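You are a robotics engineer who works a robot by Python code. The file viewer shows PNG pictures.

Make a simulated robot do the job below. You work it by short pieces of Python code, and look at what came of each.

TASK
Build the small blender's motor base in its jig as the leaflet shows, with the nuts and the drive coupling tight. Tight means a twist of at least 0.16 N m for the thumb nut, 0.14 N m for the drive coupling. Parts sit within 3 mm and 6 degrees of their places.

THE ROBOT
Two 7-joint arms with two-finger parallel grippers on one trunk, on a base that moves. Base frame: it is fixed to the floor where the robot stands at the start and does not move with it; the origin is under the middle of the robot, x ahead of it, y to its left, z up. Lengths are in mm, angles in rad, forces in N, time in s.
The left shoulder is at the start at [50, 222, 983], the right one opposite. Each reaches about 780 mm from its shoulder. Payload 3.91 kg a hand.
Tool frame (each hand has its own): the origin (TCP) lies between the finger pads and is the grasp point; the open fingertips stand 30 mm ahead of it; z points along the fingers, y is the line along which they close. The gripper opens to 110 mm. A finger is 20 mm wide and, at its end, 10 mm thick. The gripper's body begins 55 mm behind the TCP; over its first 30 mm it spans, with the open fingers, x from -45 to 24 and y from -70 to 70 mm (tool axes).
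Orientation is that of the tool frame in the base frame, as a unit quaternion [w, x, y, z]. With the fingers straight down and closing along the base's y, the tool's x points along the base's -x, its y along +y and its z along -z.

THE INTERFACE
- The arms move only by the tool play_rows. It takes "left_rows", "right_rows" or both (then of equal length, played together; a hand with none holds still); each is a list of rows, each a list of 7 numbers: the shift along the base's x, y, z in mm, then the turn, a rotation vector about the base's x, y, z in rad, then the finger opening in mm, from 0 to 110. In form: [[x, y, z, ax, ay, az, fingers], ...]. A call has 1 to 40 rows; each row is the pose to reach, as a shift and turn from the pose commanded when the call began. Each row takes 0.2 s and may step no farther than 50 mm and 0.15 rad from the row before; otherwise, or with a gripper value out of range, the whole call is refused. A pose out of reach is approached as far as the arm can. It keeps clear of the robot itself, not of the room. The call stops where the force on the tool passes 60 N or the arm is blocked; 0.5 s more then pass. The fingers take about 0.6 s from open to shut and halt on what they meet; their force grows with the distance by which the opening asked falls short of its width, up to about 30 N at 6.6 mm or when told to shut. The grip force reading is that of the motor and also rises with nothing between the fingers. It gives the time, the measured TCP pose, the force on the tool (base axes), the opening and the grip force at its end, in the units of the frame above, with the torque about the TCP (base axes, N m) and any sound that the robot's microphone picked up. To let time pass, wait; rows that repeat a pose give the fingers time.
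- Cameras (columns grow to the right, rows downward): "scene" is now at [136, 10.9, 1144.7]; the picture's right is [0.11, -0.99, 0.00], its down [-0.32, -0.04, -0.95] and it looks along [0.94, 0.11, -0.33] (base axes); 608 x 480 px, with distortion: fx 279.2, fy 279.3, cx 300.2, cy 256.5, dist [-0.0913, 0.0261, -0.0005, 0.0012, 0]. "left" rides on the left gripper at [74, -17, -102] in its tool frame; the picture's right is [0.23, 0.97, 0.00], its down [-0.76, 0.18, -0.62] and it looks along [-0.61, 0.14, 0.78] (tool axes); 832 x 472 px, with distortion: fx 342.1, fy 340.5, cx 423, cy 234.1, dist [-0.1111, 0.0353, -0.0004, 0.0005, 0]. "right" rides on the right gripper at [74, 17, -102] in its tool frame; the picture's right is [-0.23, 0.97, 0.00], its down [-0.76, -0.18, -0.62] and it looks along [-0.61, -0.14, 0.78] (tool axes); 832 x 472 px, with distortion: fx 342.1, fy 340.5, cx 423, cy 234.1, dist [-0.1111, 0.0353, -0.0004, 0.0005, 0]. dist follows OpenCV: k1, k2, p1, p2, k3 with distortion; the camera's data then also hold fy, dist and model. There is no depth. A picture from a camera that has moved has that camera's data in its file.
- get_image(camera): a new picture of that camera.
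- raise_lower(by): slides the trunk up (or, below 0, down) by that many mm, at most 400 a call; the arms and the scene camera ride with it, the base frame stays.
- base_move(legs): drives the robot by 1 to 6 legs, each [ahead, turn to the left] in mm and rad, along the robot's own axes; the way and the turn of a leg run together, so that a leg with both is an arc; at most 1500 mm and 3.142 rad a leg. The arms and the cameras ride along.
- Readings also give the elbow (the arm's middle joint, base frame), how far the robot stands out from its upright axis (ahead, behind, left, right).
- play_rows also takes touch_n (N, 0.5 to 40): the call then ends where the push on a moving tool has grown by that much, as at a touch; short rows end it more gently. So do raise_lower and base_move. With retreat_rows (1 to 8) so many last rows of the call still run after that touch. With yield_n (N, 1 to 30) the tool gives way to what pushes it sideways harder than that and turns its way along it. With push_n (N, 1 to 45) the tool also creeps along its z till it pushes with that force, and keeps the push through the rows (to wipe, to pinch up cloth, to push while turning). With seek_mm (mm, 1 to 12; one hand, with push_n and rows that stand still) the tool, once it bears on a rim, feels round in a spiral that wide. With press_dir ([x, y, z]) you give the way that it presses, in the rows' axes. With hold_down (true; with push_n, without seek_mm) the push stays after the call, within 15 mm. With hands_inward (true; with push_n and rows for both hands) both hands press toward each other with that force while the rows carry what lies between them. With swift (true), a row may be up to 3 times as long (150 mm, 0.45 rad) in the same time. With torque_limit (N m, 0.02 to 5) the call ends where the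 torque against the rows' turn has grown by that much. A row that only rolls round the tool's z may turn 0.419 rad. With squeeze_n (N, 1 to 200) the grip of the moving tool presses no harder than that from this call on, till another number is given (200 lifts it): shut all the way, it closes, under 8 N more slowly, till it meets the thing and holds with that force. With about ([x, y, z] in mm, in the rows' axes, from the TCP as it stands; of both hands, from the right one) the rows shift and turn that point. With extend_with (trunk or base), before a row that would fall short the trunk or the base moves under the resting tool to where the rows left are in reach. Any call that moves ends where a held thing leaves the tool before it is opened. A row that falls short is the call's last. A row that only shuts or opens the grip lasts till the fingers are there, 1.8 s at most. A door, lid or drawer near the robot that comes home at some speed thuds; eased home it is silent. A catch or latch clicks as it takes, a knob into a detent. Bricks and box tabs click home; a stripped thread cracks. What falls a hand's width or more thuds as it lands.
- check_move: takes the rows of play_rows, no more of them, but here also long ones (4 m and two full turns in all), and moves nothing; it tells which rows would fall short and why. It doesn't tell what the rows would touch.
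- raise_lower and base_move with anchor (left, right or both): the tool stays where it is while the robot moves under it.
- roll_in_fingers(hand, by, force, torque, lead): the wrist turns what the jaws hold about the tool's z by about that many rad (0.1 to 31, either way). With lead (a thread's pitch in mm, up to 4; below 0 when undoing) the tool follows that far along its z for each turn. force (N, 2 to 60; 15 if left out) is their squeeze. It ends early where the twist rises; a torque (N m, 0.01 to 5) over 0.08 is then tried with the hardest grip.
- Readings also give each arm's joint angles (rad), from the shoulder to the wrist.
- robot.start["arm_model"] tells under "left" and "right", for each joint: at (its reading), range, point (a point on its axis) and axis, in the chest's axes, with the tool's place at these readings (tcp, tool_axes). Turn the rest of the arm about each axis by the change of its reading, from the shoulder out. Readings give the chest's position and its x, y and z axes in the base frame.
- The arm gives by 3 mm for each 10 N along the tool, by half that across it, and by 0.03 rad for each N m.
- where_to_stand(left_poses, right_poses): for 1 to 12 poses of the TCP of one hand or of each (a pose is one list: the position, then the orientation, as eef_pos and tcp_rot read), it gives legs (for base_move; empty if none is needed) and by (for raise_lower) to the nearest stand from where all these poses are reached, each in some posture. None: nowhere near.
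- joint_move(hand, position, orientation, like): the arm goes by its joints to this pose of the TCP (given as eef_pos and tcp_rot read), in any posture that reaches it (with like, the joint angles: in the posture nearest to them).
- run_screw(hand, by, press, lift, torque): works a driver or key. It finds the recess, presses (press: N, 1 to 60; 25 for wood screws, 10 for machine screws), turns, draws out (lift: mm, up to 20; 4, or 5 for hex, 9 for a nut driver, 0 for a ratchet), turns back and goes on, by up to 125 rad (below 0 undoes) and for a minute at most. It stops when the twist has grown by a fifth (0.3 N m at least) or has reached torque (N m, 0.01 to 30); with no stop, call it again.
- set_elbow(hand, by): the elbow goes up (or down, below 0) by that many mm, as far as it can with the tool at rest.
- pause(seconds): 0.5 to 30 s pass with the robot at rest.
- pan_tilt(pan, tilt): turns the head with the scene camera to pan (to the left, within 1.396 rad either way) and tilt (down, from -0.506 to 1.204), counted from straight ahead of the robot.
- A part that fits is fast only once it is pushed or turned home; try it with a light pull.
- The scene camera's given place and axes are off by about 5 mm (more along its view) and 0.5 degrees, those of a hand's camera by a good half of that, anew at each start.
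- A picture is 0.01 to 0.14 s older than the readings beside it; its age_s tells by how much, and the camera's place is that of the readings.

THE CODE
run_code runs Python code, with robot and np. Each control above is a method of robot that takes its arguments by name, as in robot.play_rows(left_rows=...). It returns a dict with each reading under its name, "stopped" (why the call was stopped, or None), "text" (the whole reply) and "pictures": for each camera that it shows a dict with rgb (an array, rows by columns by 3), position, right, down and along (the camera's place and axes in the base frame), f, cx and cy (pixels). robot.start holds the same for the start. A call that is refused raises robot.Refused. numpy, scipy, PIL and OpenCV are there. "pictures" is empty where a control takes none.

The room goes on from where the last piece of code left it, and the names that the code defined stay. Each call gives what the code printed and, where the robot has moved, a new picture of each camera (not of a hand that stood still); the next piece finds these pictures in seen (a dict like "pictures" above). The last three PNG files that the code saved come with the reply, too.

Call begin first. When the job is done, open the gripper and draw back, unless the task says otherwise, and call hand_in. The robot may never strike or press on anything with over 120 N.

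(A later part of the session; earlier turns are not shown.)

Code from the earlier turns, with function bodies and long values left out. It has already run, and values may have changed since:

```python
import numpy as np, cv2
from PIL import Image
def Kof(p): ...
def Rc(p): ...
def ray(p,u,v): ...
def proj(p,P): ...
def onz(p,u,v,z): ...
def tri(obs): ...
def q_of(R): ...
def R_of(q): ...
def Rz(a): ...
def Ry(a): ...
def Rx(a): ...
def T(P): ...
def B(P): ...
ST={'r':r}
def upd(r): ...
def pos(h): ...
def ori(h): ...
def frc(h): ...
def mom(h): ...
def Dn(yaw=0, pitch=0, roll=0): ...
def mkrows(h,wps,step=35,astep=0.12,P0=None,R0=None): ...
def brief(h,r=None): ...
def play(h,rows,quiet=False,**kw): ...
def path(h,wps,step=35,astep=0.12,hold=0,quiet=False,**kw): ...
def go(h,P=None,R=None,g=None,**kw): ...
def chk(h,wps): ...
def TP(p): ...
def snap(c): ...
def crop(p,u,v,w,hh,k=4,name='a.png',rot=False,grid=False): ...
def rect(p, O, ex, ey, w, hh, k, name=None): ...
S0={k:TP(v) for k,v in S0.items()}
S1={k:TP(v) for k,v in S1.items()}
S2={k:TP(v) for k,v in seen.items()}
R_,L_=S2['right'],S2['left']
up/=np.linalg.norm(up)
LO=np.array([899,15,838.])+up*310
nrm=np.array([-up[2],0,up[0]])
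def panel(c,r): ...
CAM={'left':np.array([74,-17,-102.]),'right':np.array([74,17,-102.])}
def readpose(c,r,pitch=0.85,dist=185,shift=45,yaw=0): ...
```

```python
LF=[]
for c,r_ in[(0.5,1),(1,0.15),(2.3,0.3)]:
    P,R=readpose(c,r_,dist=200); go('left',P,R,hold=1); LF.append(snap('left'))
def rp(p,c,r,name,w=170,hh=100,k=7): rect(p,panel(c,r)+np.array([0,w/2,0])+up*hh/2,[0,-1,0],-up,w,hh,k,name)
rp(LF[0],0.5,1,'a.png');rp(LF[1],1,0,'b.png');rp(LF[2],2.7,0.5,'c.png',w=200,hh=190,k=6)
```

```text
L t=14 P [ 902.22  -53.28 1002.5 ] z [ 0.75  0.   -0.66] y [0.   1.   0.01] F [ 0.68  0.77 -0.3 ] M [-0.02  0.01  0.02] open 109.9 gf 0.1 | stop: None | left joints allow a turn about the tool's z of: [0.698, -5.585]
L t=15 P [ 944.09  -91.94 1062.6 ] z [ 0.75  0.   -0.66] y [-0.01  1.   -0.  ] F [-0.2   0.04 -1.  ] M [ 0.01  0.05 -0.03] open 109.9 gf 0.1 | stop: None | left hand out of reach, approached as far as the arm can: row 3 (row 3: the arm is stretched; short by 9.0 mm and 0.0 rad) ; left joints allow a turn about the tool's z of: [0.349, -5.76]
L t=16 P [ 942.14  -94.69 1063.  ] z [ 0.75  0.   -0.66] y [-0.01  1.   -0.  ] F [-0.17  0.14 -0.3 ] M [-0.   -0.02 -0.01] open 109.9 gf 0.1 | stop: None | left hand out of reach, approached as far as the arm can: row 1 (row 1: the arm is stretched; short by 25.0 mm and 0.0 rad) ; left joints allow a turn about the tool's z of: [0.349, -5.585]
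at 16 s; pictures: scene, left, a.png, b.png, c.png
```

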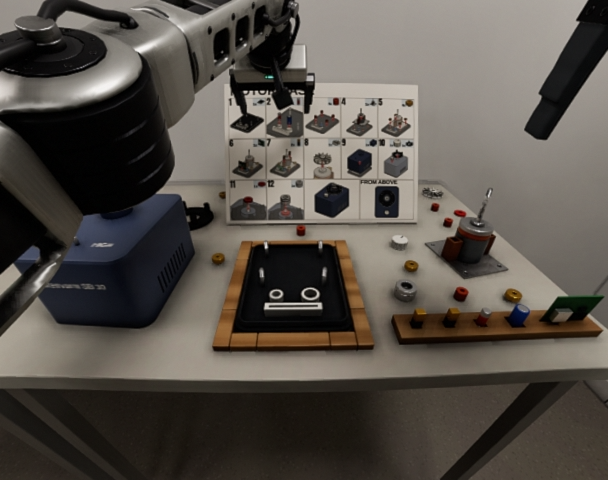

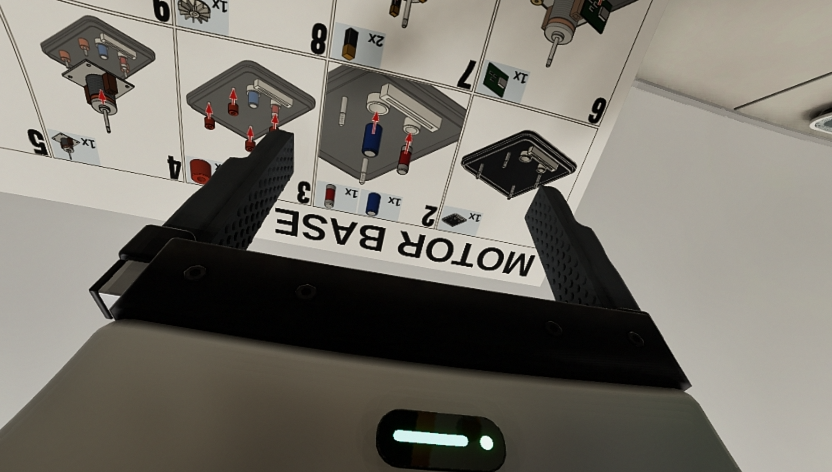

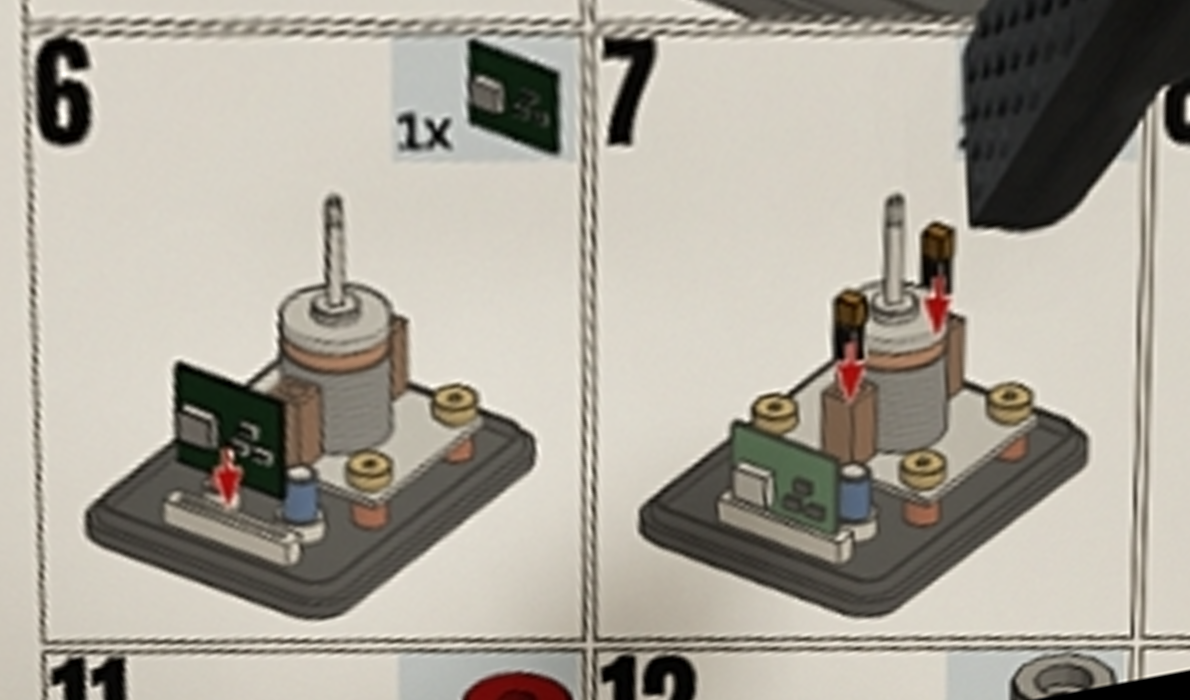

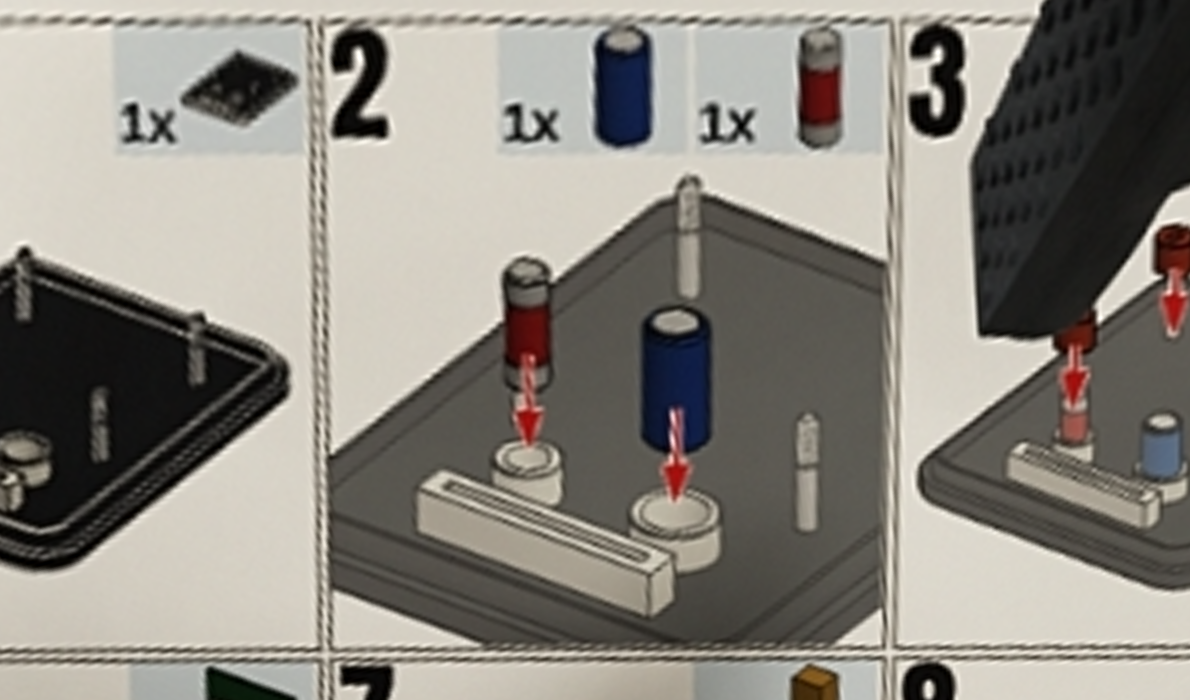

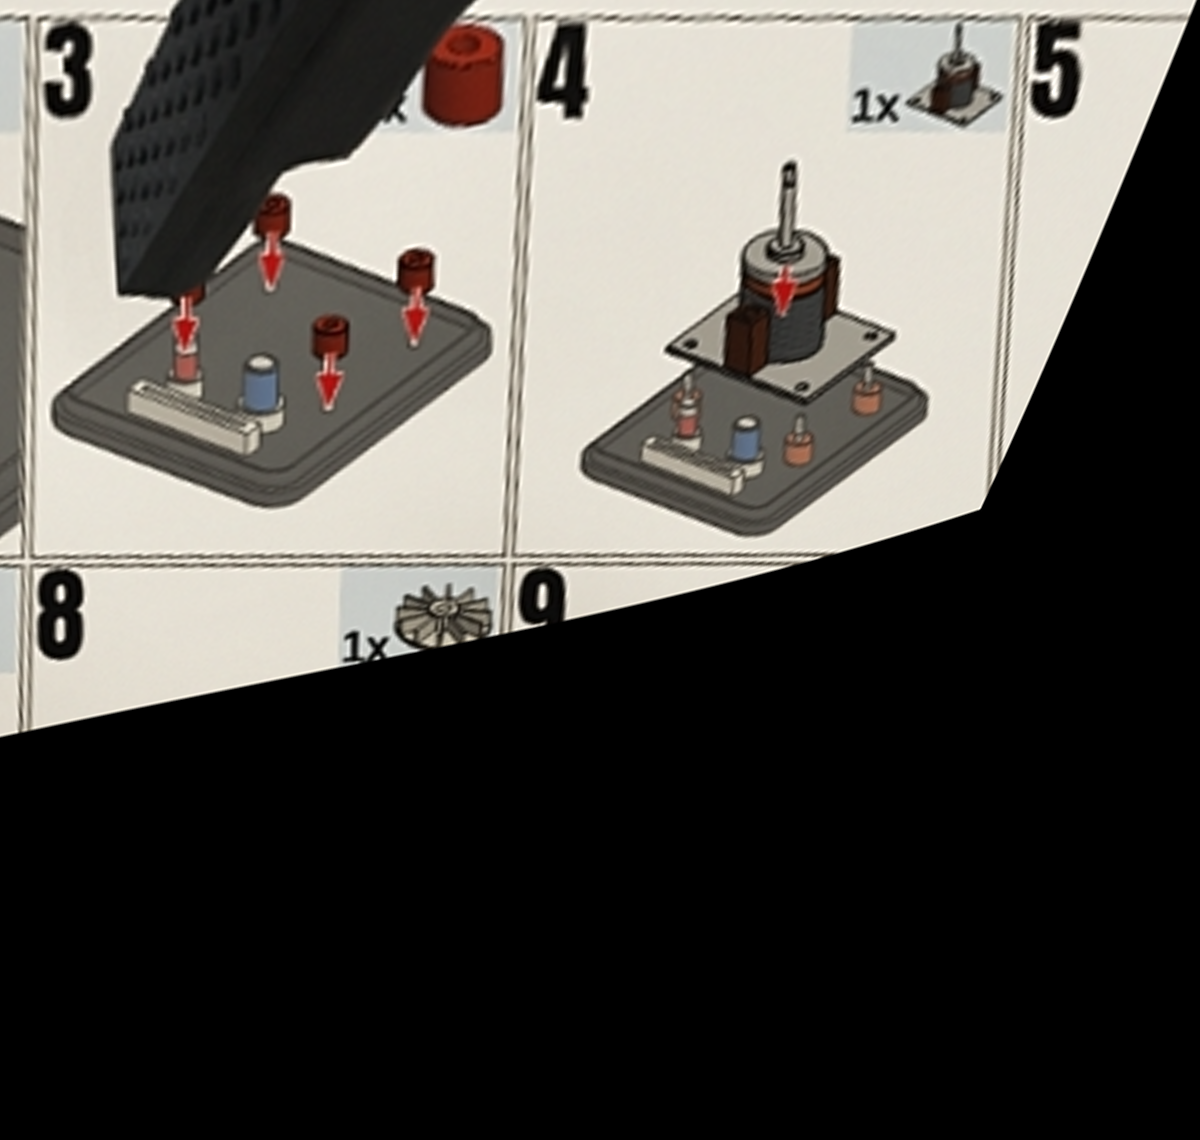

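```python
print(T(ST['r']['left_elbow']))
go('left',[700,0,1100],Dn(0,0.5))
r=upd(robot.raise_lower(by=90)); 
r=upd(robot.base_move(legs=[[100,0.012]])); print(r['text'])
print(T(r['chest position']))
```

```text
[ 544.85   -6.35 1084.9 ]
L t=19 P [ 698.63   -0.06 1100.1 ] z [ 0.48  0.   -0.88] y [0. 1. 0.] F [ 0.57 -0.64 -0.2 ] M [-0.05 -0.02 -0.01] open 109.9 gf 0.1 | stop: None | left joints allow a turn about the tool's z of: [0.873, -5.236]
clock: 21.7
left_eef_pos: [775.8, 176.8, 1188.8]
left_tcp_rot: [0.247, -0.11, 0.962, 0.029]
left_contact_force: [-0.1, 0.1, -0.5]
left_moment: [-0.05, 0.05, -0.01]
left_opening: 109.9
left_finger_force: 0.0
left_joint angles: [2.325, 0.565, -1.618, 1.573, -1.363, 1.663, -2.121]
left_elbow: [505.3, 353.4, 1251.0]
right_eef_pos: [767.2, -233.1, 1187.7]
right_tcp_rot: [0.104, -0.116, 0.988, 0.012]
right_contact_force: [0.8, -0.2, -0.7]
right_moment: [-0.01, 0.02, 0.01]
right_opening: 109.9
right_finger_force: 0.0
right_joint angles: [2.578, 0.922, -1.824, 1.696, -1.04, 1.895, -2.356]
right_elbow: [594.6, -459.8, 1234.4]
trunk travel left (down, up): [-313.0, 169.0]
robot x, y, heading: [347.5, -53.8, 0.21]
stands out: [492.0, 293.0, 427.0, 516.0]
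chest position: [347.4, -53.5, 1071.1]
chest axes: [[0.9769, 0.2136, -0.0005], [-0.2136, 0.9769, 0.0], [0.0005, 0.0001, 1.0]]
head pan, tilt: [0.0, 0.602]
[ 327.35 -128.02 1071.1 ]
at 22 s; pictures: scene, right, left
```

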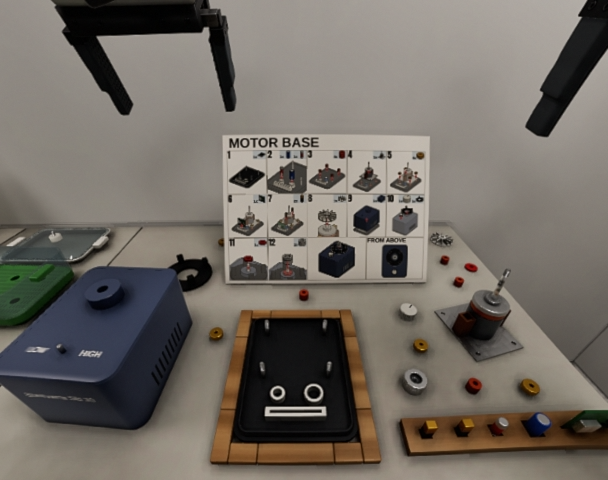

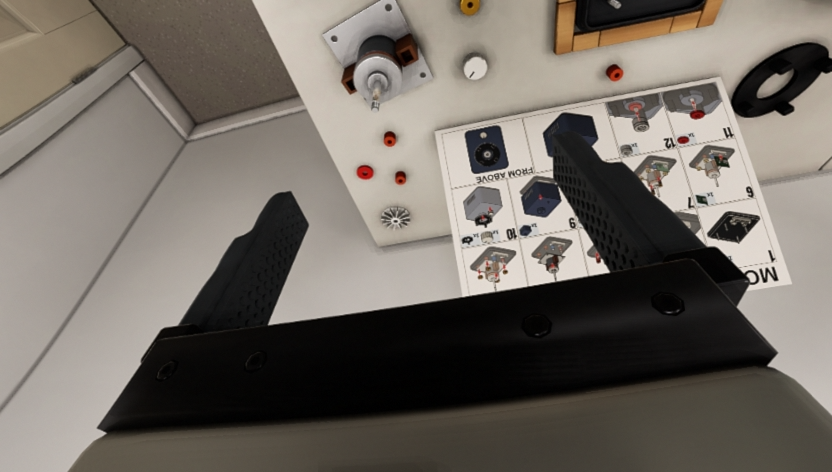

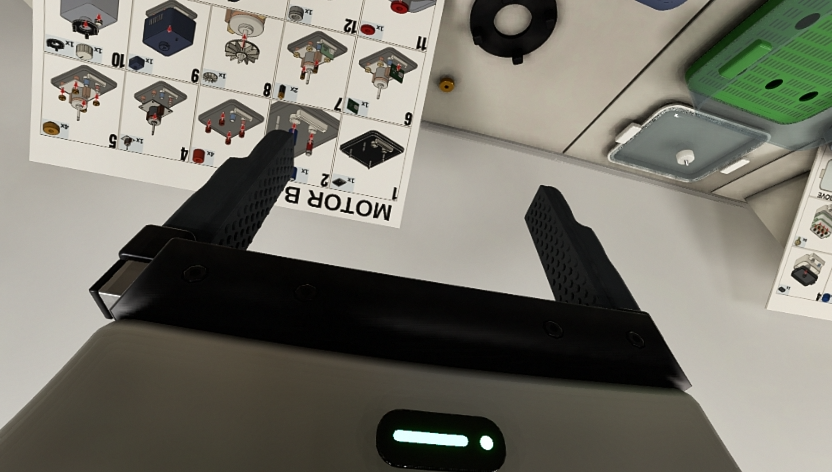

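```python
def brief(h,r=None):
    r=r or ST['r']; R=ori(h)
    extra=[l for l in r['text'].split('\n') if not any(l.startswith(k) for k in('clock','left_','right_','trunk travel','robot x','stands out','chest','head pan'))]
    print(h[0].upper(),'t=%.0f'%r['clock'],'P',pos(h),'z',np.round(R[:,2],3).tolist(),'yaw %.3f'%np.arctan2(-R[0,1],R[1,1]),'F',frc(h),'M',mom(h),'open',r[h+'_opening'],'gf',r[h+'_finger_force'],'elb',T(r[h+'_elbow']).round(),'| stop:',r['stopped'],'|',' ; '.join(extra))
go('right',[650,-520,1150],Dn(0,0.1))
for c,r_,pt,yaw in[(0.7,2,0.55,0),(2.2,1.5,0.65,-0.1),(3.6,1.6,0.65,-0.35)]:
    P,R=readpose(c,r_,pitch=pt,dist=205,shift=5,yaw=yaw); print(P); chk('left',[(P,R)])
```

```text
R t=23 P [ 650.61 -517.66 1152.2 ] z [0.099, 0.005, -0.995] yaw 0.001 F [ 0.02 -0.82  0.3 ] M [-0.01 -0.02 -0.01] open 109.9 gf 0.1 elb [ 414. -622. 1183.] | stop: None | right joints allow a turn about the tool's z of: [5.585, -0.349]
[863.96 -71.   931.66]
every row is in reach
[ 894.26 -203.13  980.35]
every row is in reach
[ 886.69 -345.4   972.99]
left hand would fall short: row 9 (row 9: joint 2 at its end (1 is at the shoulder); short by 11.0 mm and 0.0 rad; no clear posture reaches the last pose from here; it does with the base 100.0 mm ahead and 0.0 to the left; it does with the tool turned by [-0.035, -0.262, 0.0] rad about the base axes; with extend_with the robot looks for a place from which the rows are in reach)
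at 23 s; pictures: scene, right
```

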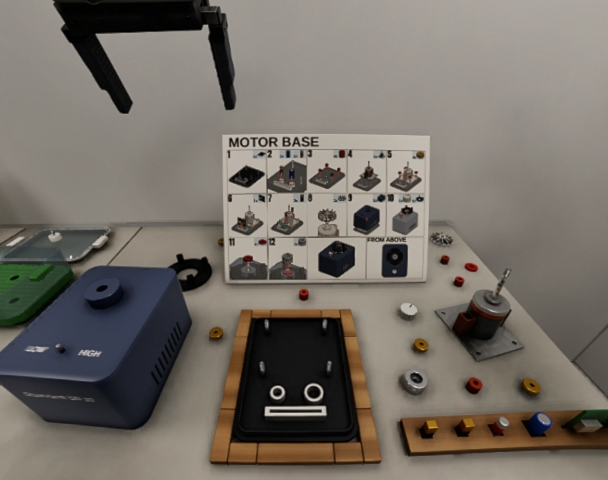

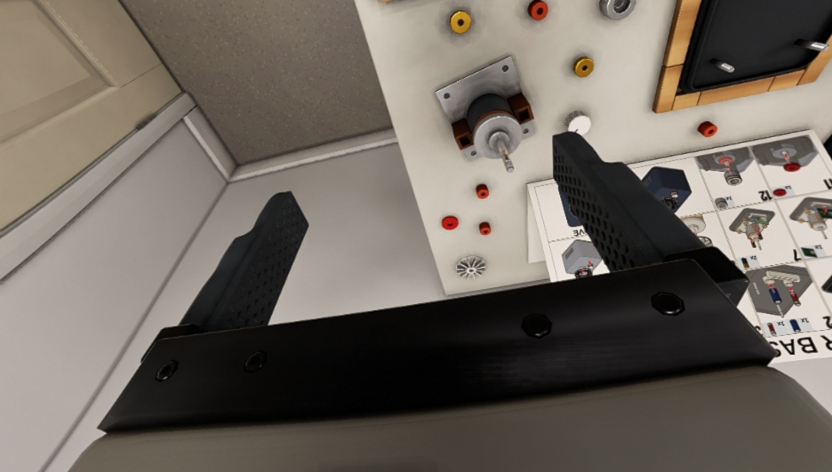

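```python
LG=[]
for c,r_,pt,yaw in[(2.2,1.5,0.65,-0.1),(3.2,1.7,0.7,-0.45),(0.8,1.9,0.55,0)]:
    P,R=readpose(c,r_,pitch=pt,dist=205,shift=5,yaw=yaw); go('left',P,R,hold=1); LG.append(snap('left'))
rp(LG[0],2.5,1.0,'a.png');rp(LG[1],3.5,1.5,'b.png',w=200,hh=190,k=6);rp(LG[2],0.7,2,'c.png')
```

```text
L t=26 P [ 892.44 -202.85  981.  ] z [0.602, -0.063, -0.796] yaw -0.102 F [-0.31 -0.03 -0.4 ] M [0.   0.02 0.  ] open 109.9 gf 0.0 elb [ 660.   71. 1166.] | stop: None | left joints allow a turn about the tool's z of: [1.047, -5.236]
L t=27 P [ 881.68 -326.58  970.9 ] z [0.582, -0.278, -0.764] yaw -0.448 F [-0.22 -0.05 -0.5 ] M [ 0.01 -0.   -0.02] open 109.9 gf 0.0 elb [ 651.  -11. 1130.] | stop: None | left joints allow a turn about the tool's z of: [0.698, -5.411]
L t=29 P [867.15 -78.12 941.6 ] z [0.526, 0.0, -0.85] yaw 0.001 F [-0.18 -0.37 -0.1 ] M [0.03 0.03 0.  ] open 109.9 gf 0.1 elb [ 651.  180. 1163.] | stop: None | left joints allow a turn about the tool's z of: [1.222, -5.411]
at 29 s; pictures: scene, left, a.png, b.png, c.png
```

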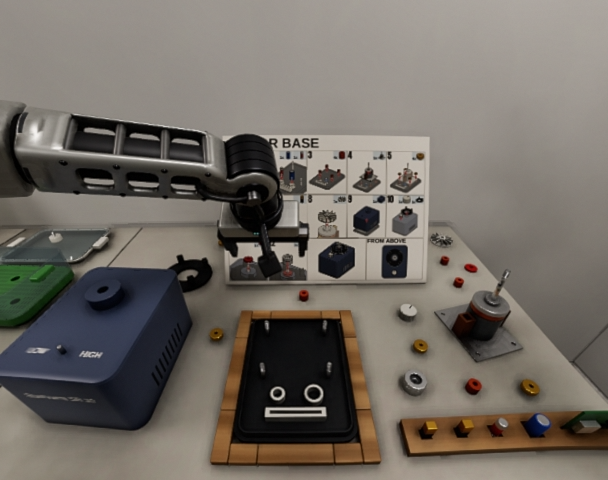

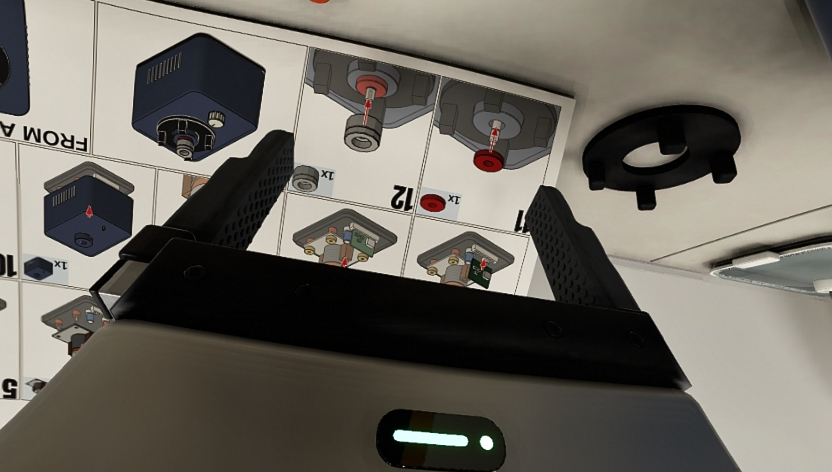

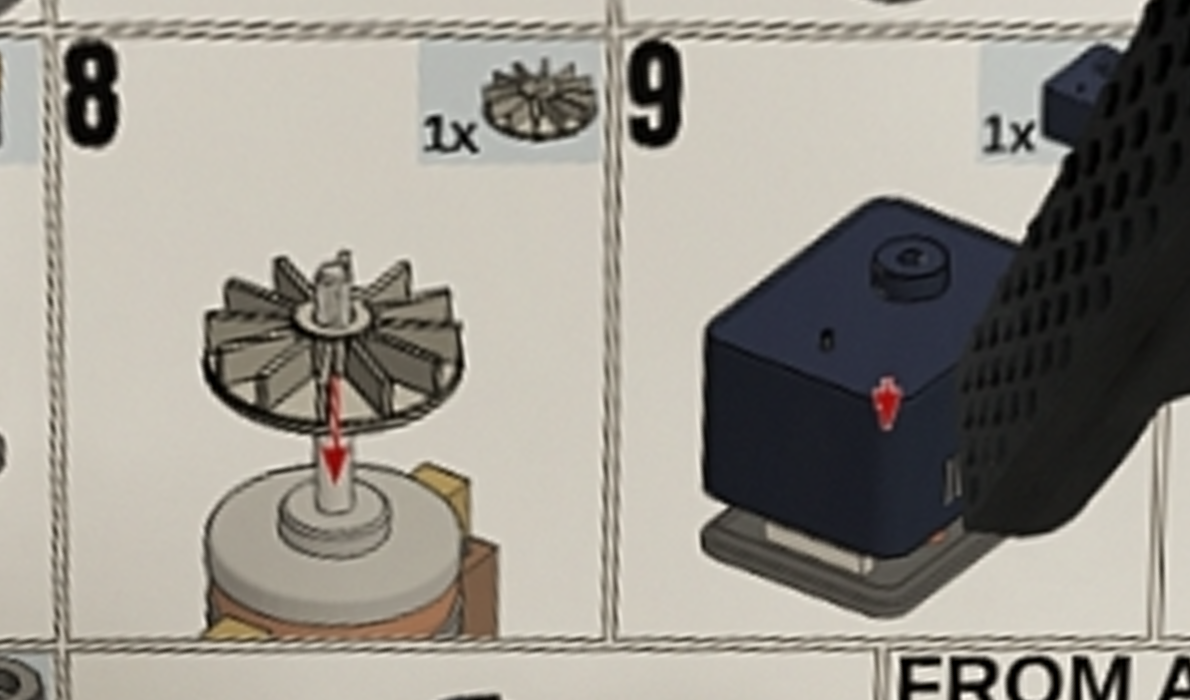

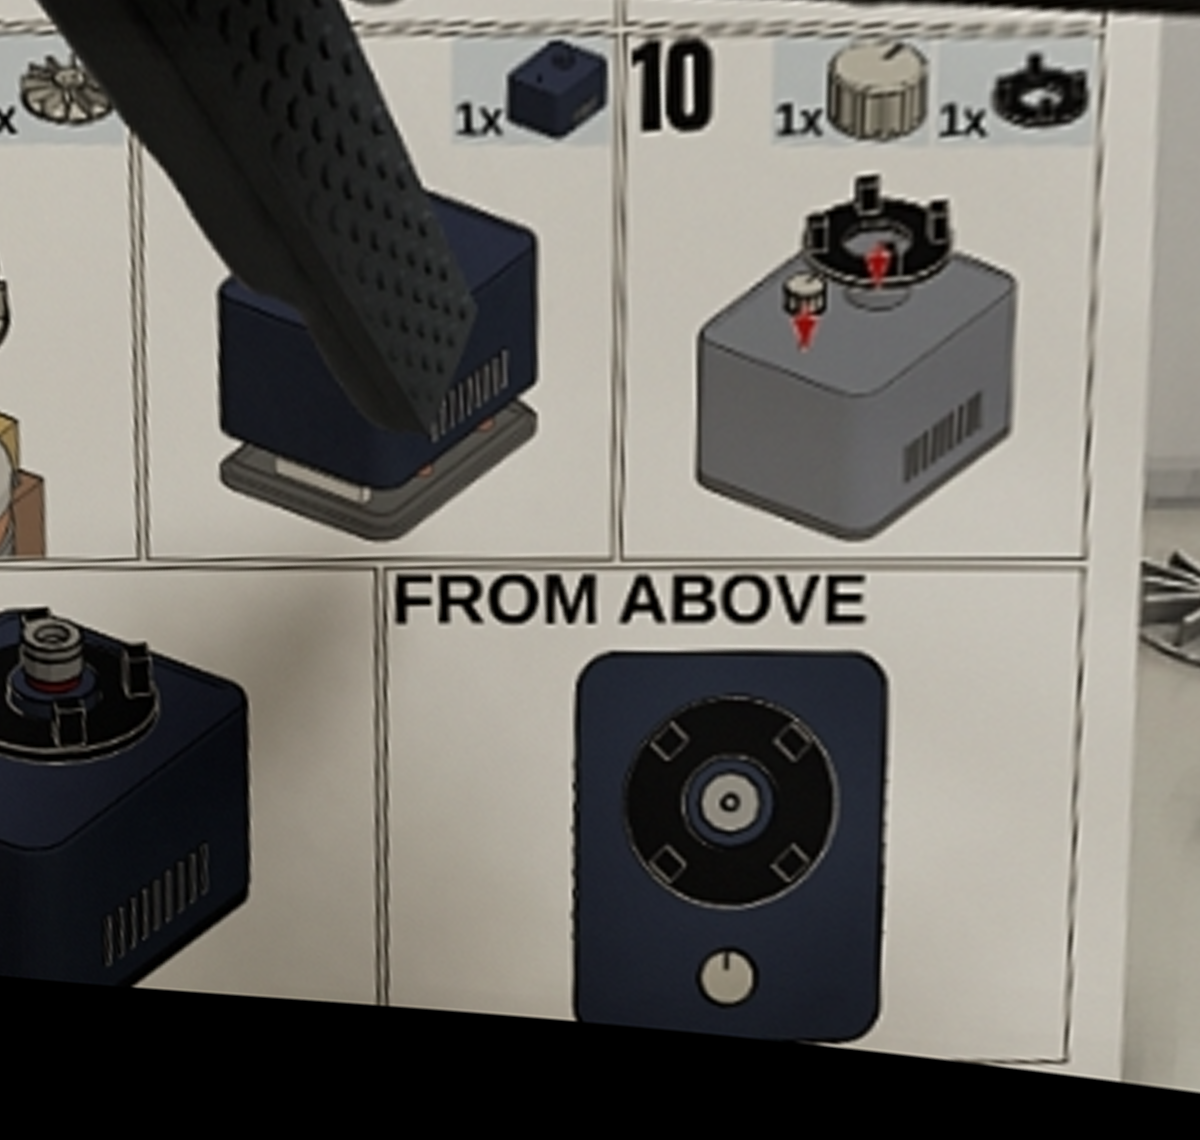

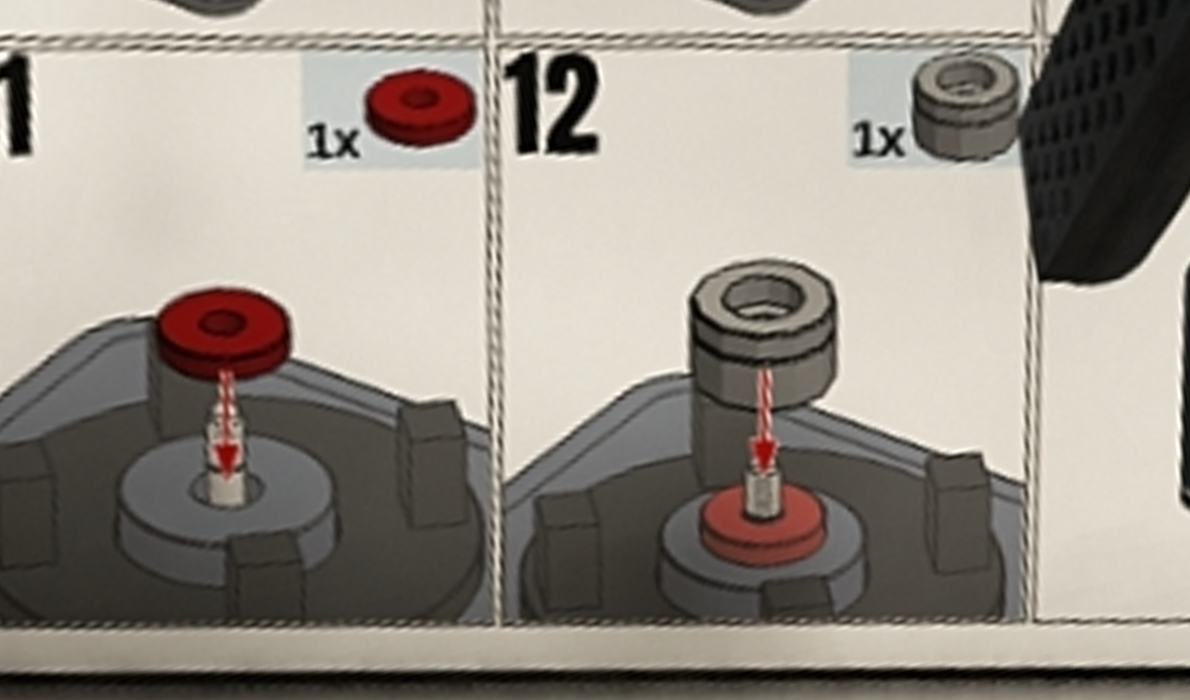

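```python
def snapc(h):
    p=snap(h); p['hand']=h; return p
CL=[]
go('left',[720,-125,1000],Dn(0,0.1))
for P,R in [([700,-125,960],Dn(0)),([660,-125,930],Dn(0)),([700,-125,960],Dn(0.8)),([700,-125,950],Dn(1.57))]:
    go('left',P,R,hold=2); CL.append(snapc('left'))
for i,n in zip((0,1,3),'abc'): Image.fromarray(CL[i]['rgb'][:330,100:732]).resize((632*2,660),Image.BICUBIC).save(n+'.png')
```

```text
L t=31 P [ 720.73 -123.46  999.8 ] z [0.099, 0.001, -0.995] yaw -0.001 F [ 0.34 -0.79 -0.2 ] M [-0.01 -0.02  0.01] open 109.9 gf 0.0 elb [ 640.  157. 1197.] | stop: None | left joints allow a turn about the tool's z of: [1.222, -5.411]
L t=32 P [ 698.97 -126.38  958.  ] z [-0.002, 0.002, -1.0] yaw 0.000 F [-0.14 -0.17 -0.2 ] M [ 0.03 -0.02  0.02] open 109.9 gf 0.0 elb [ 650.  158. 1170.] | stop: None | left joints allow a turn about the tool's z of: [1.396, -5.411]
L t=33 P [ 660.55 -125.89  930.6 ] z [0.0, 0.002, -1.0] yaw 0.002 F [-0.92  0.    0.5 ] M [-0.04 -0.02  0.  ] open 109.9 gf 0.0 elb [ 653.  162. 1168.] | stop: None | left joints allow a turn about the tool's z of: [1.396, -5.411]
L t=34 P [ 702.42 -124.69  959.6 ] z [0.0, -0.008, -1.0] yaw 0.798 F [ 0.57 -0.64  0.4 ] M [-0.    0.03  0.01] open 109.9 gf 0.1 elb [ 644.  156. 1197.] | stop: None | left joints allow a turn about the tool's z of: [2.094, -4.538]
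L t=36 P [ 698.22 -124.68  950.3 ] z [0.0, 0.003, -1.0] yaw 1.573 F [-0.37  0.18  0.3 ] M [-0.   -0.02  0.02] open 109.9 gf 0.0 elb [ 636.  148. 1207.] | stop: None | left joints allow a turn about the tool's z of: [2.967, -3.84]
at 36 s; pictures: scene, left, a.png, b.png, c.png
```

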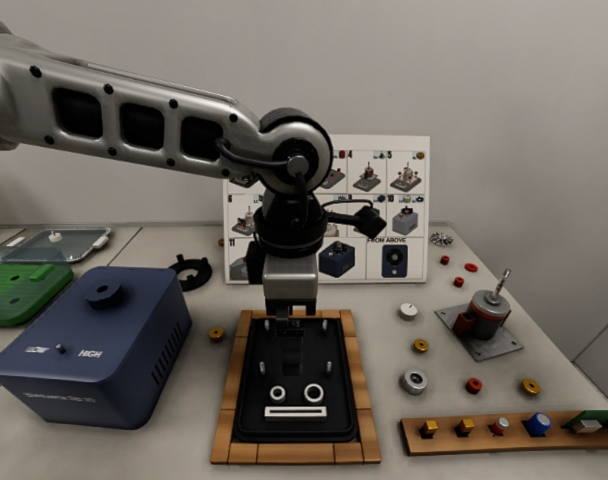

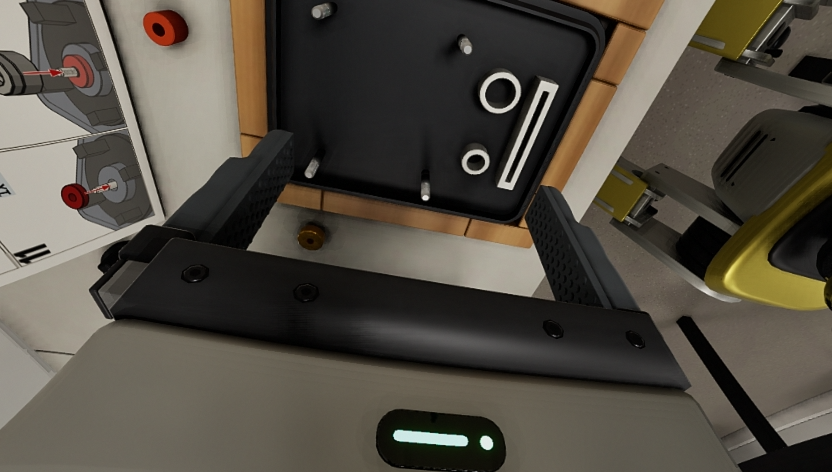

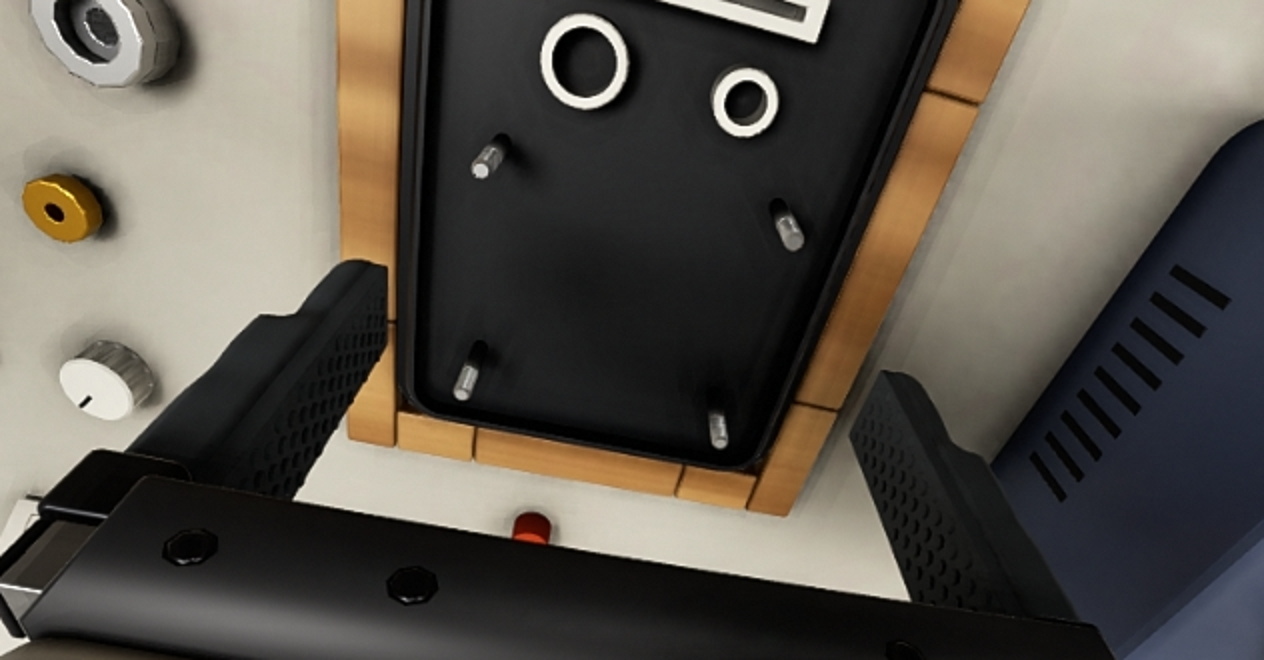

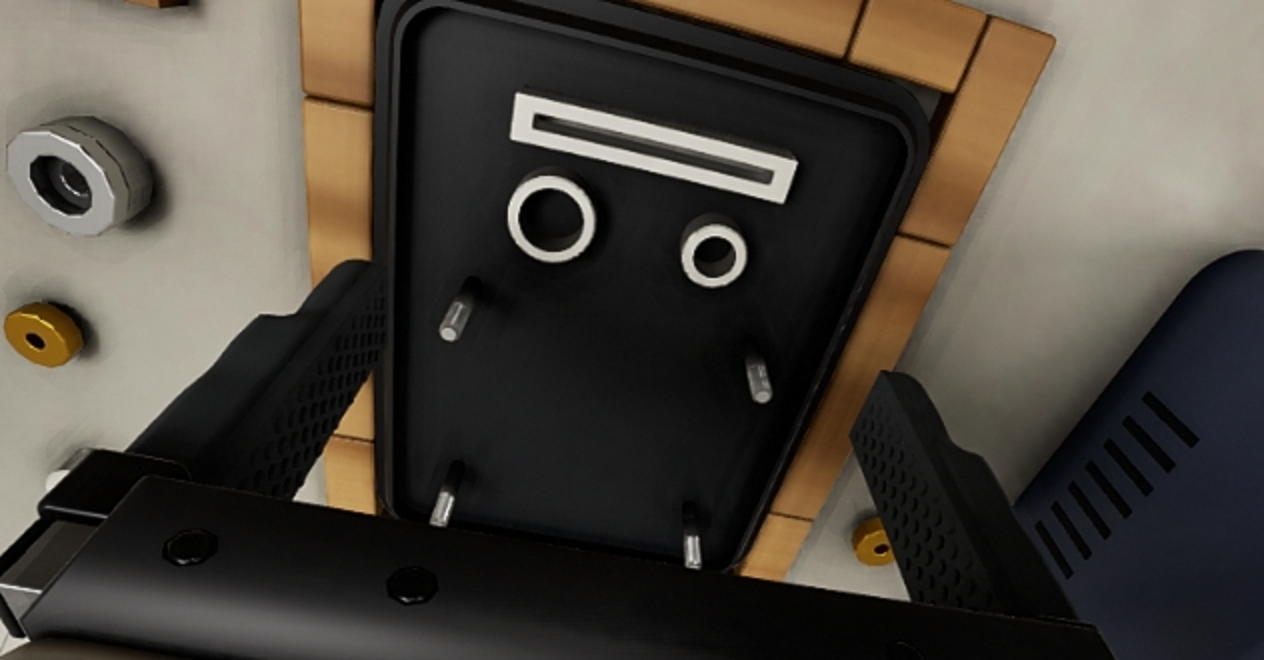

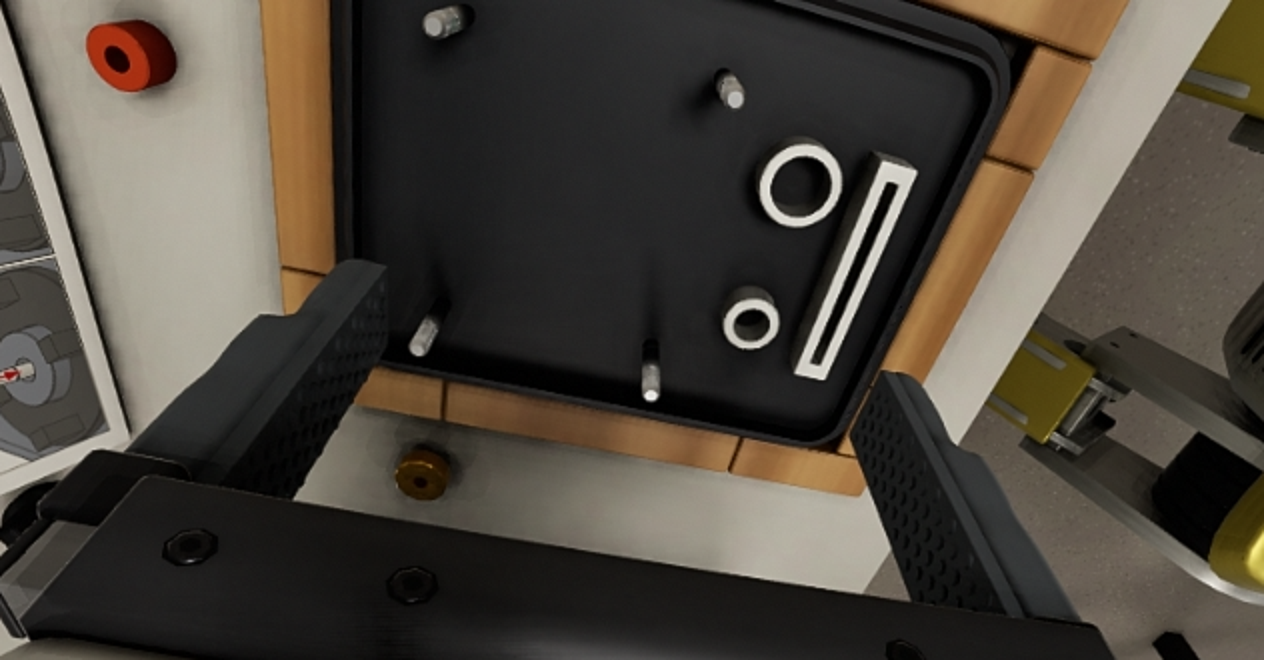

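```python
X0=np.array([645,-125,858.])
def view(h,X,R,t=(0,0,90)): return np.array(X)-R@np.array(t,float)
for R,t in [(Dn(1.57),(-10,0,70)),(Dn(2.4),(0,0,90)),(Dn(3.14),(0,0,80)),(Dn(3.14,0.4),(10,0,100)),(Dn(1.57,-0.4),(-20,0,90)),(Dn(0.6,0,0.35),(0,0,100)),(Dn(0,-0.35),(-10,10,110)),(Dn(-0.8),(10,0,90)),(Dn(0,0,-0.3),(0,0,90)),(Dn(0),(5,0,150))]:
    P=view('left',X0,R,t); go('left',P,R,hold=2); CL.append(snapc('left'))
def sheet(ps,name,cols=3,k=0.5):
    ims=[cv2.resize(p['rgb'] if isinstance(p,dict) else p,None,fx=k,fy=k,interpolation=cv2.INTER_AREA if k<1 else cv2.INTER_CUBIC) for p in ps]
    while len(ims)%cols: ims.append(ims[0]*0)
    Image.fromarray(np.vstack([np.hstack(ims[i:i+cols]) for i in range(0,len(ims),cols)])).save(name)
sheet(CL,'a.png')
```

```text
L t=37 P [ 645.26 -134.25  929.1 ] z [0.002, 0.001, -1.0] yaw 1.569 F [-0.18  0.55 -0.2 ] M [-0.02  0.01  0.  ] open 109.9 gf 0.0 elb [ 637.  136. 1217.] | stop: None | left joints allow a turn about the tool's z of: [3.142, -3.84]
L t=39 P [ 645.54 -127.04  946.4 ] z [0.0, 0.0, -1.0] yaw 2.402 F [-0.17  0.14 -0.6 ] M [-0.01  0.03  0.02] open 109.9 gf 0.0 elb [ 613.  139. 1248.] | stop: None | left joints allow a turn about the tool's z of: [3.84, -3.142]
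L t=41 P [ 644.4  -125.25  937.6 ] z [0.0, 0.0, -1.0] yaw 3.140 F [-0.24 -0.15 -0.4 ] M [-0.02 -0.02  0.02] open 109.9 gf 0.0 elb [ 597.  121. 1272.] | stop: None | left joints allow a turn about the tool's z of: [4.712, -2.269]
L t=42 P [ 675.28 -123.24  955.9 ] z [-0.389, -0.002, -0.921] yaw 3.131 F [-0.05  0.22 -0.5 ] M [ 0.03  0.01 -0.02] open 109.9 gf 0.0 elb [ 636.  129. 1217.] | stop: None | left joints allow a turn about the tool's z of: [4.538, -2.269]
L t=46 P [ 645.53 -109.21  948.3 ] z [0.002, -0.387, -0.922] yaw 1.578 F [ 0.04 -0.73  0.  ] M [ 0.01  0.02 -0.02] open 109.9 gf 0.1 elb [ 613.  248. 1179.] | stop: None | left joints allow a turn about the tool's z of: [2.967, -4.014]
L t=49 P [ 663.88 -153.17  951.5 ] z [-0.197, 0.285, -0.938] yaw 0.599 F [ 0.68  0.77 -0.2 ] M [ 0.01  0.01 -0.02] open 109.9 gf 0.0 elb [ 657.   72. 1171.] | stop: None | left joints allow a turn about the tool's z of: [1.92, -3.84]
L t=51 P [ 673.34 -133.77  964.9 ] z [-0.343, -0.002, -0.939] yaw 0.002 F [-0.04 -1.12  0.7 ] M [-0.01 -0.01  0.01] open 109.9 gf 0.1 elb [ 665.  144. 1133.] | stop: None | left joints allow a turn about the tool's z of: [1.396, -5.411]
L t=53 P [ 651.54 -132.27  947.3 ] z [-0.001, -0.002, -1.0] yaw -0.802 F [-0.62 -0.48 -0.2 ] M [ 0.03  0.03 -0.03] open 109.9 gf 0.1 elb [ 665.  154. 1135.] | stop: None | left joints allow a turn about the tool's z of: [0.698, -6.283]
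L t=55 P [645.9  -97.91 944.2 ] z [-0.0, -0.292, -0.956] yaw 0.001 F [-0.11  0.43 -0.5 ] M [-0.03  0.01  0.03] open 109.9 gf 0.1 elb [ 631.  244. 1112.] | stop: None | left joints allow a turn about the tool's z of: [1.396, -5.585]
L t=56 P [ 647.77 -126.2  1008.1 ] z [0.0, 0.002, -1.0] yaw -0.002 F [ 0.1  -0.02  0.3 ] M [ 0.01 -0.01  0.01] open 109.9 gf 0.1 elb [ 652.  162. 1179.] | stop: None | left joints allow a turn about the tool's z of: [1.571, -5.411]
at 56 s; pictures: scene, left, a.png
```

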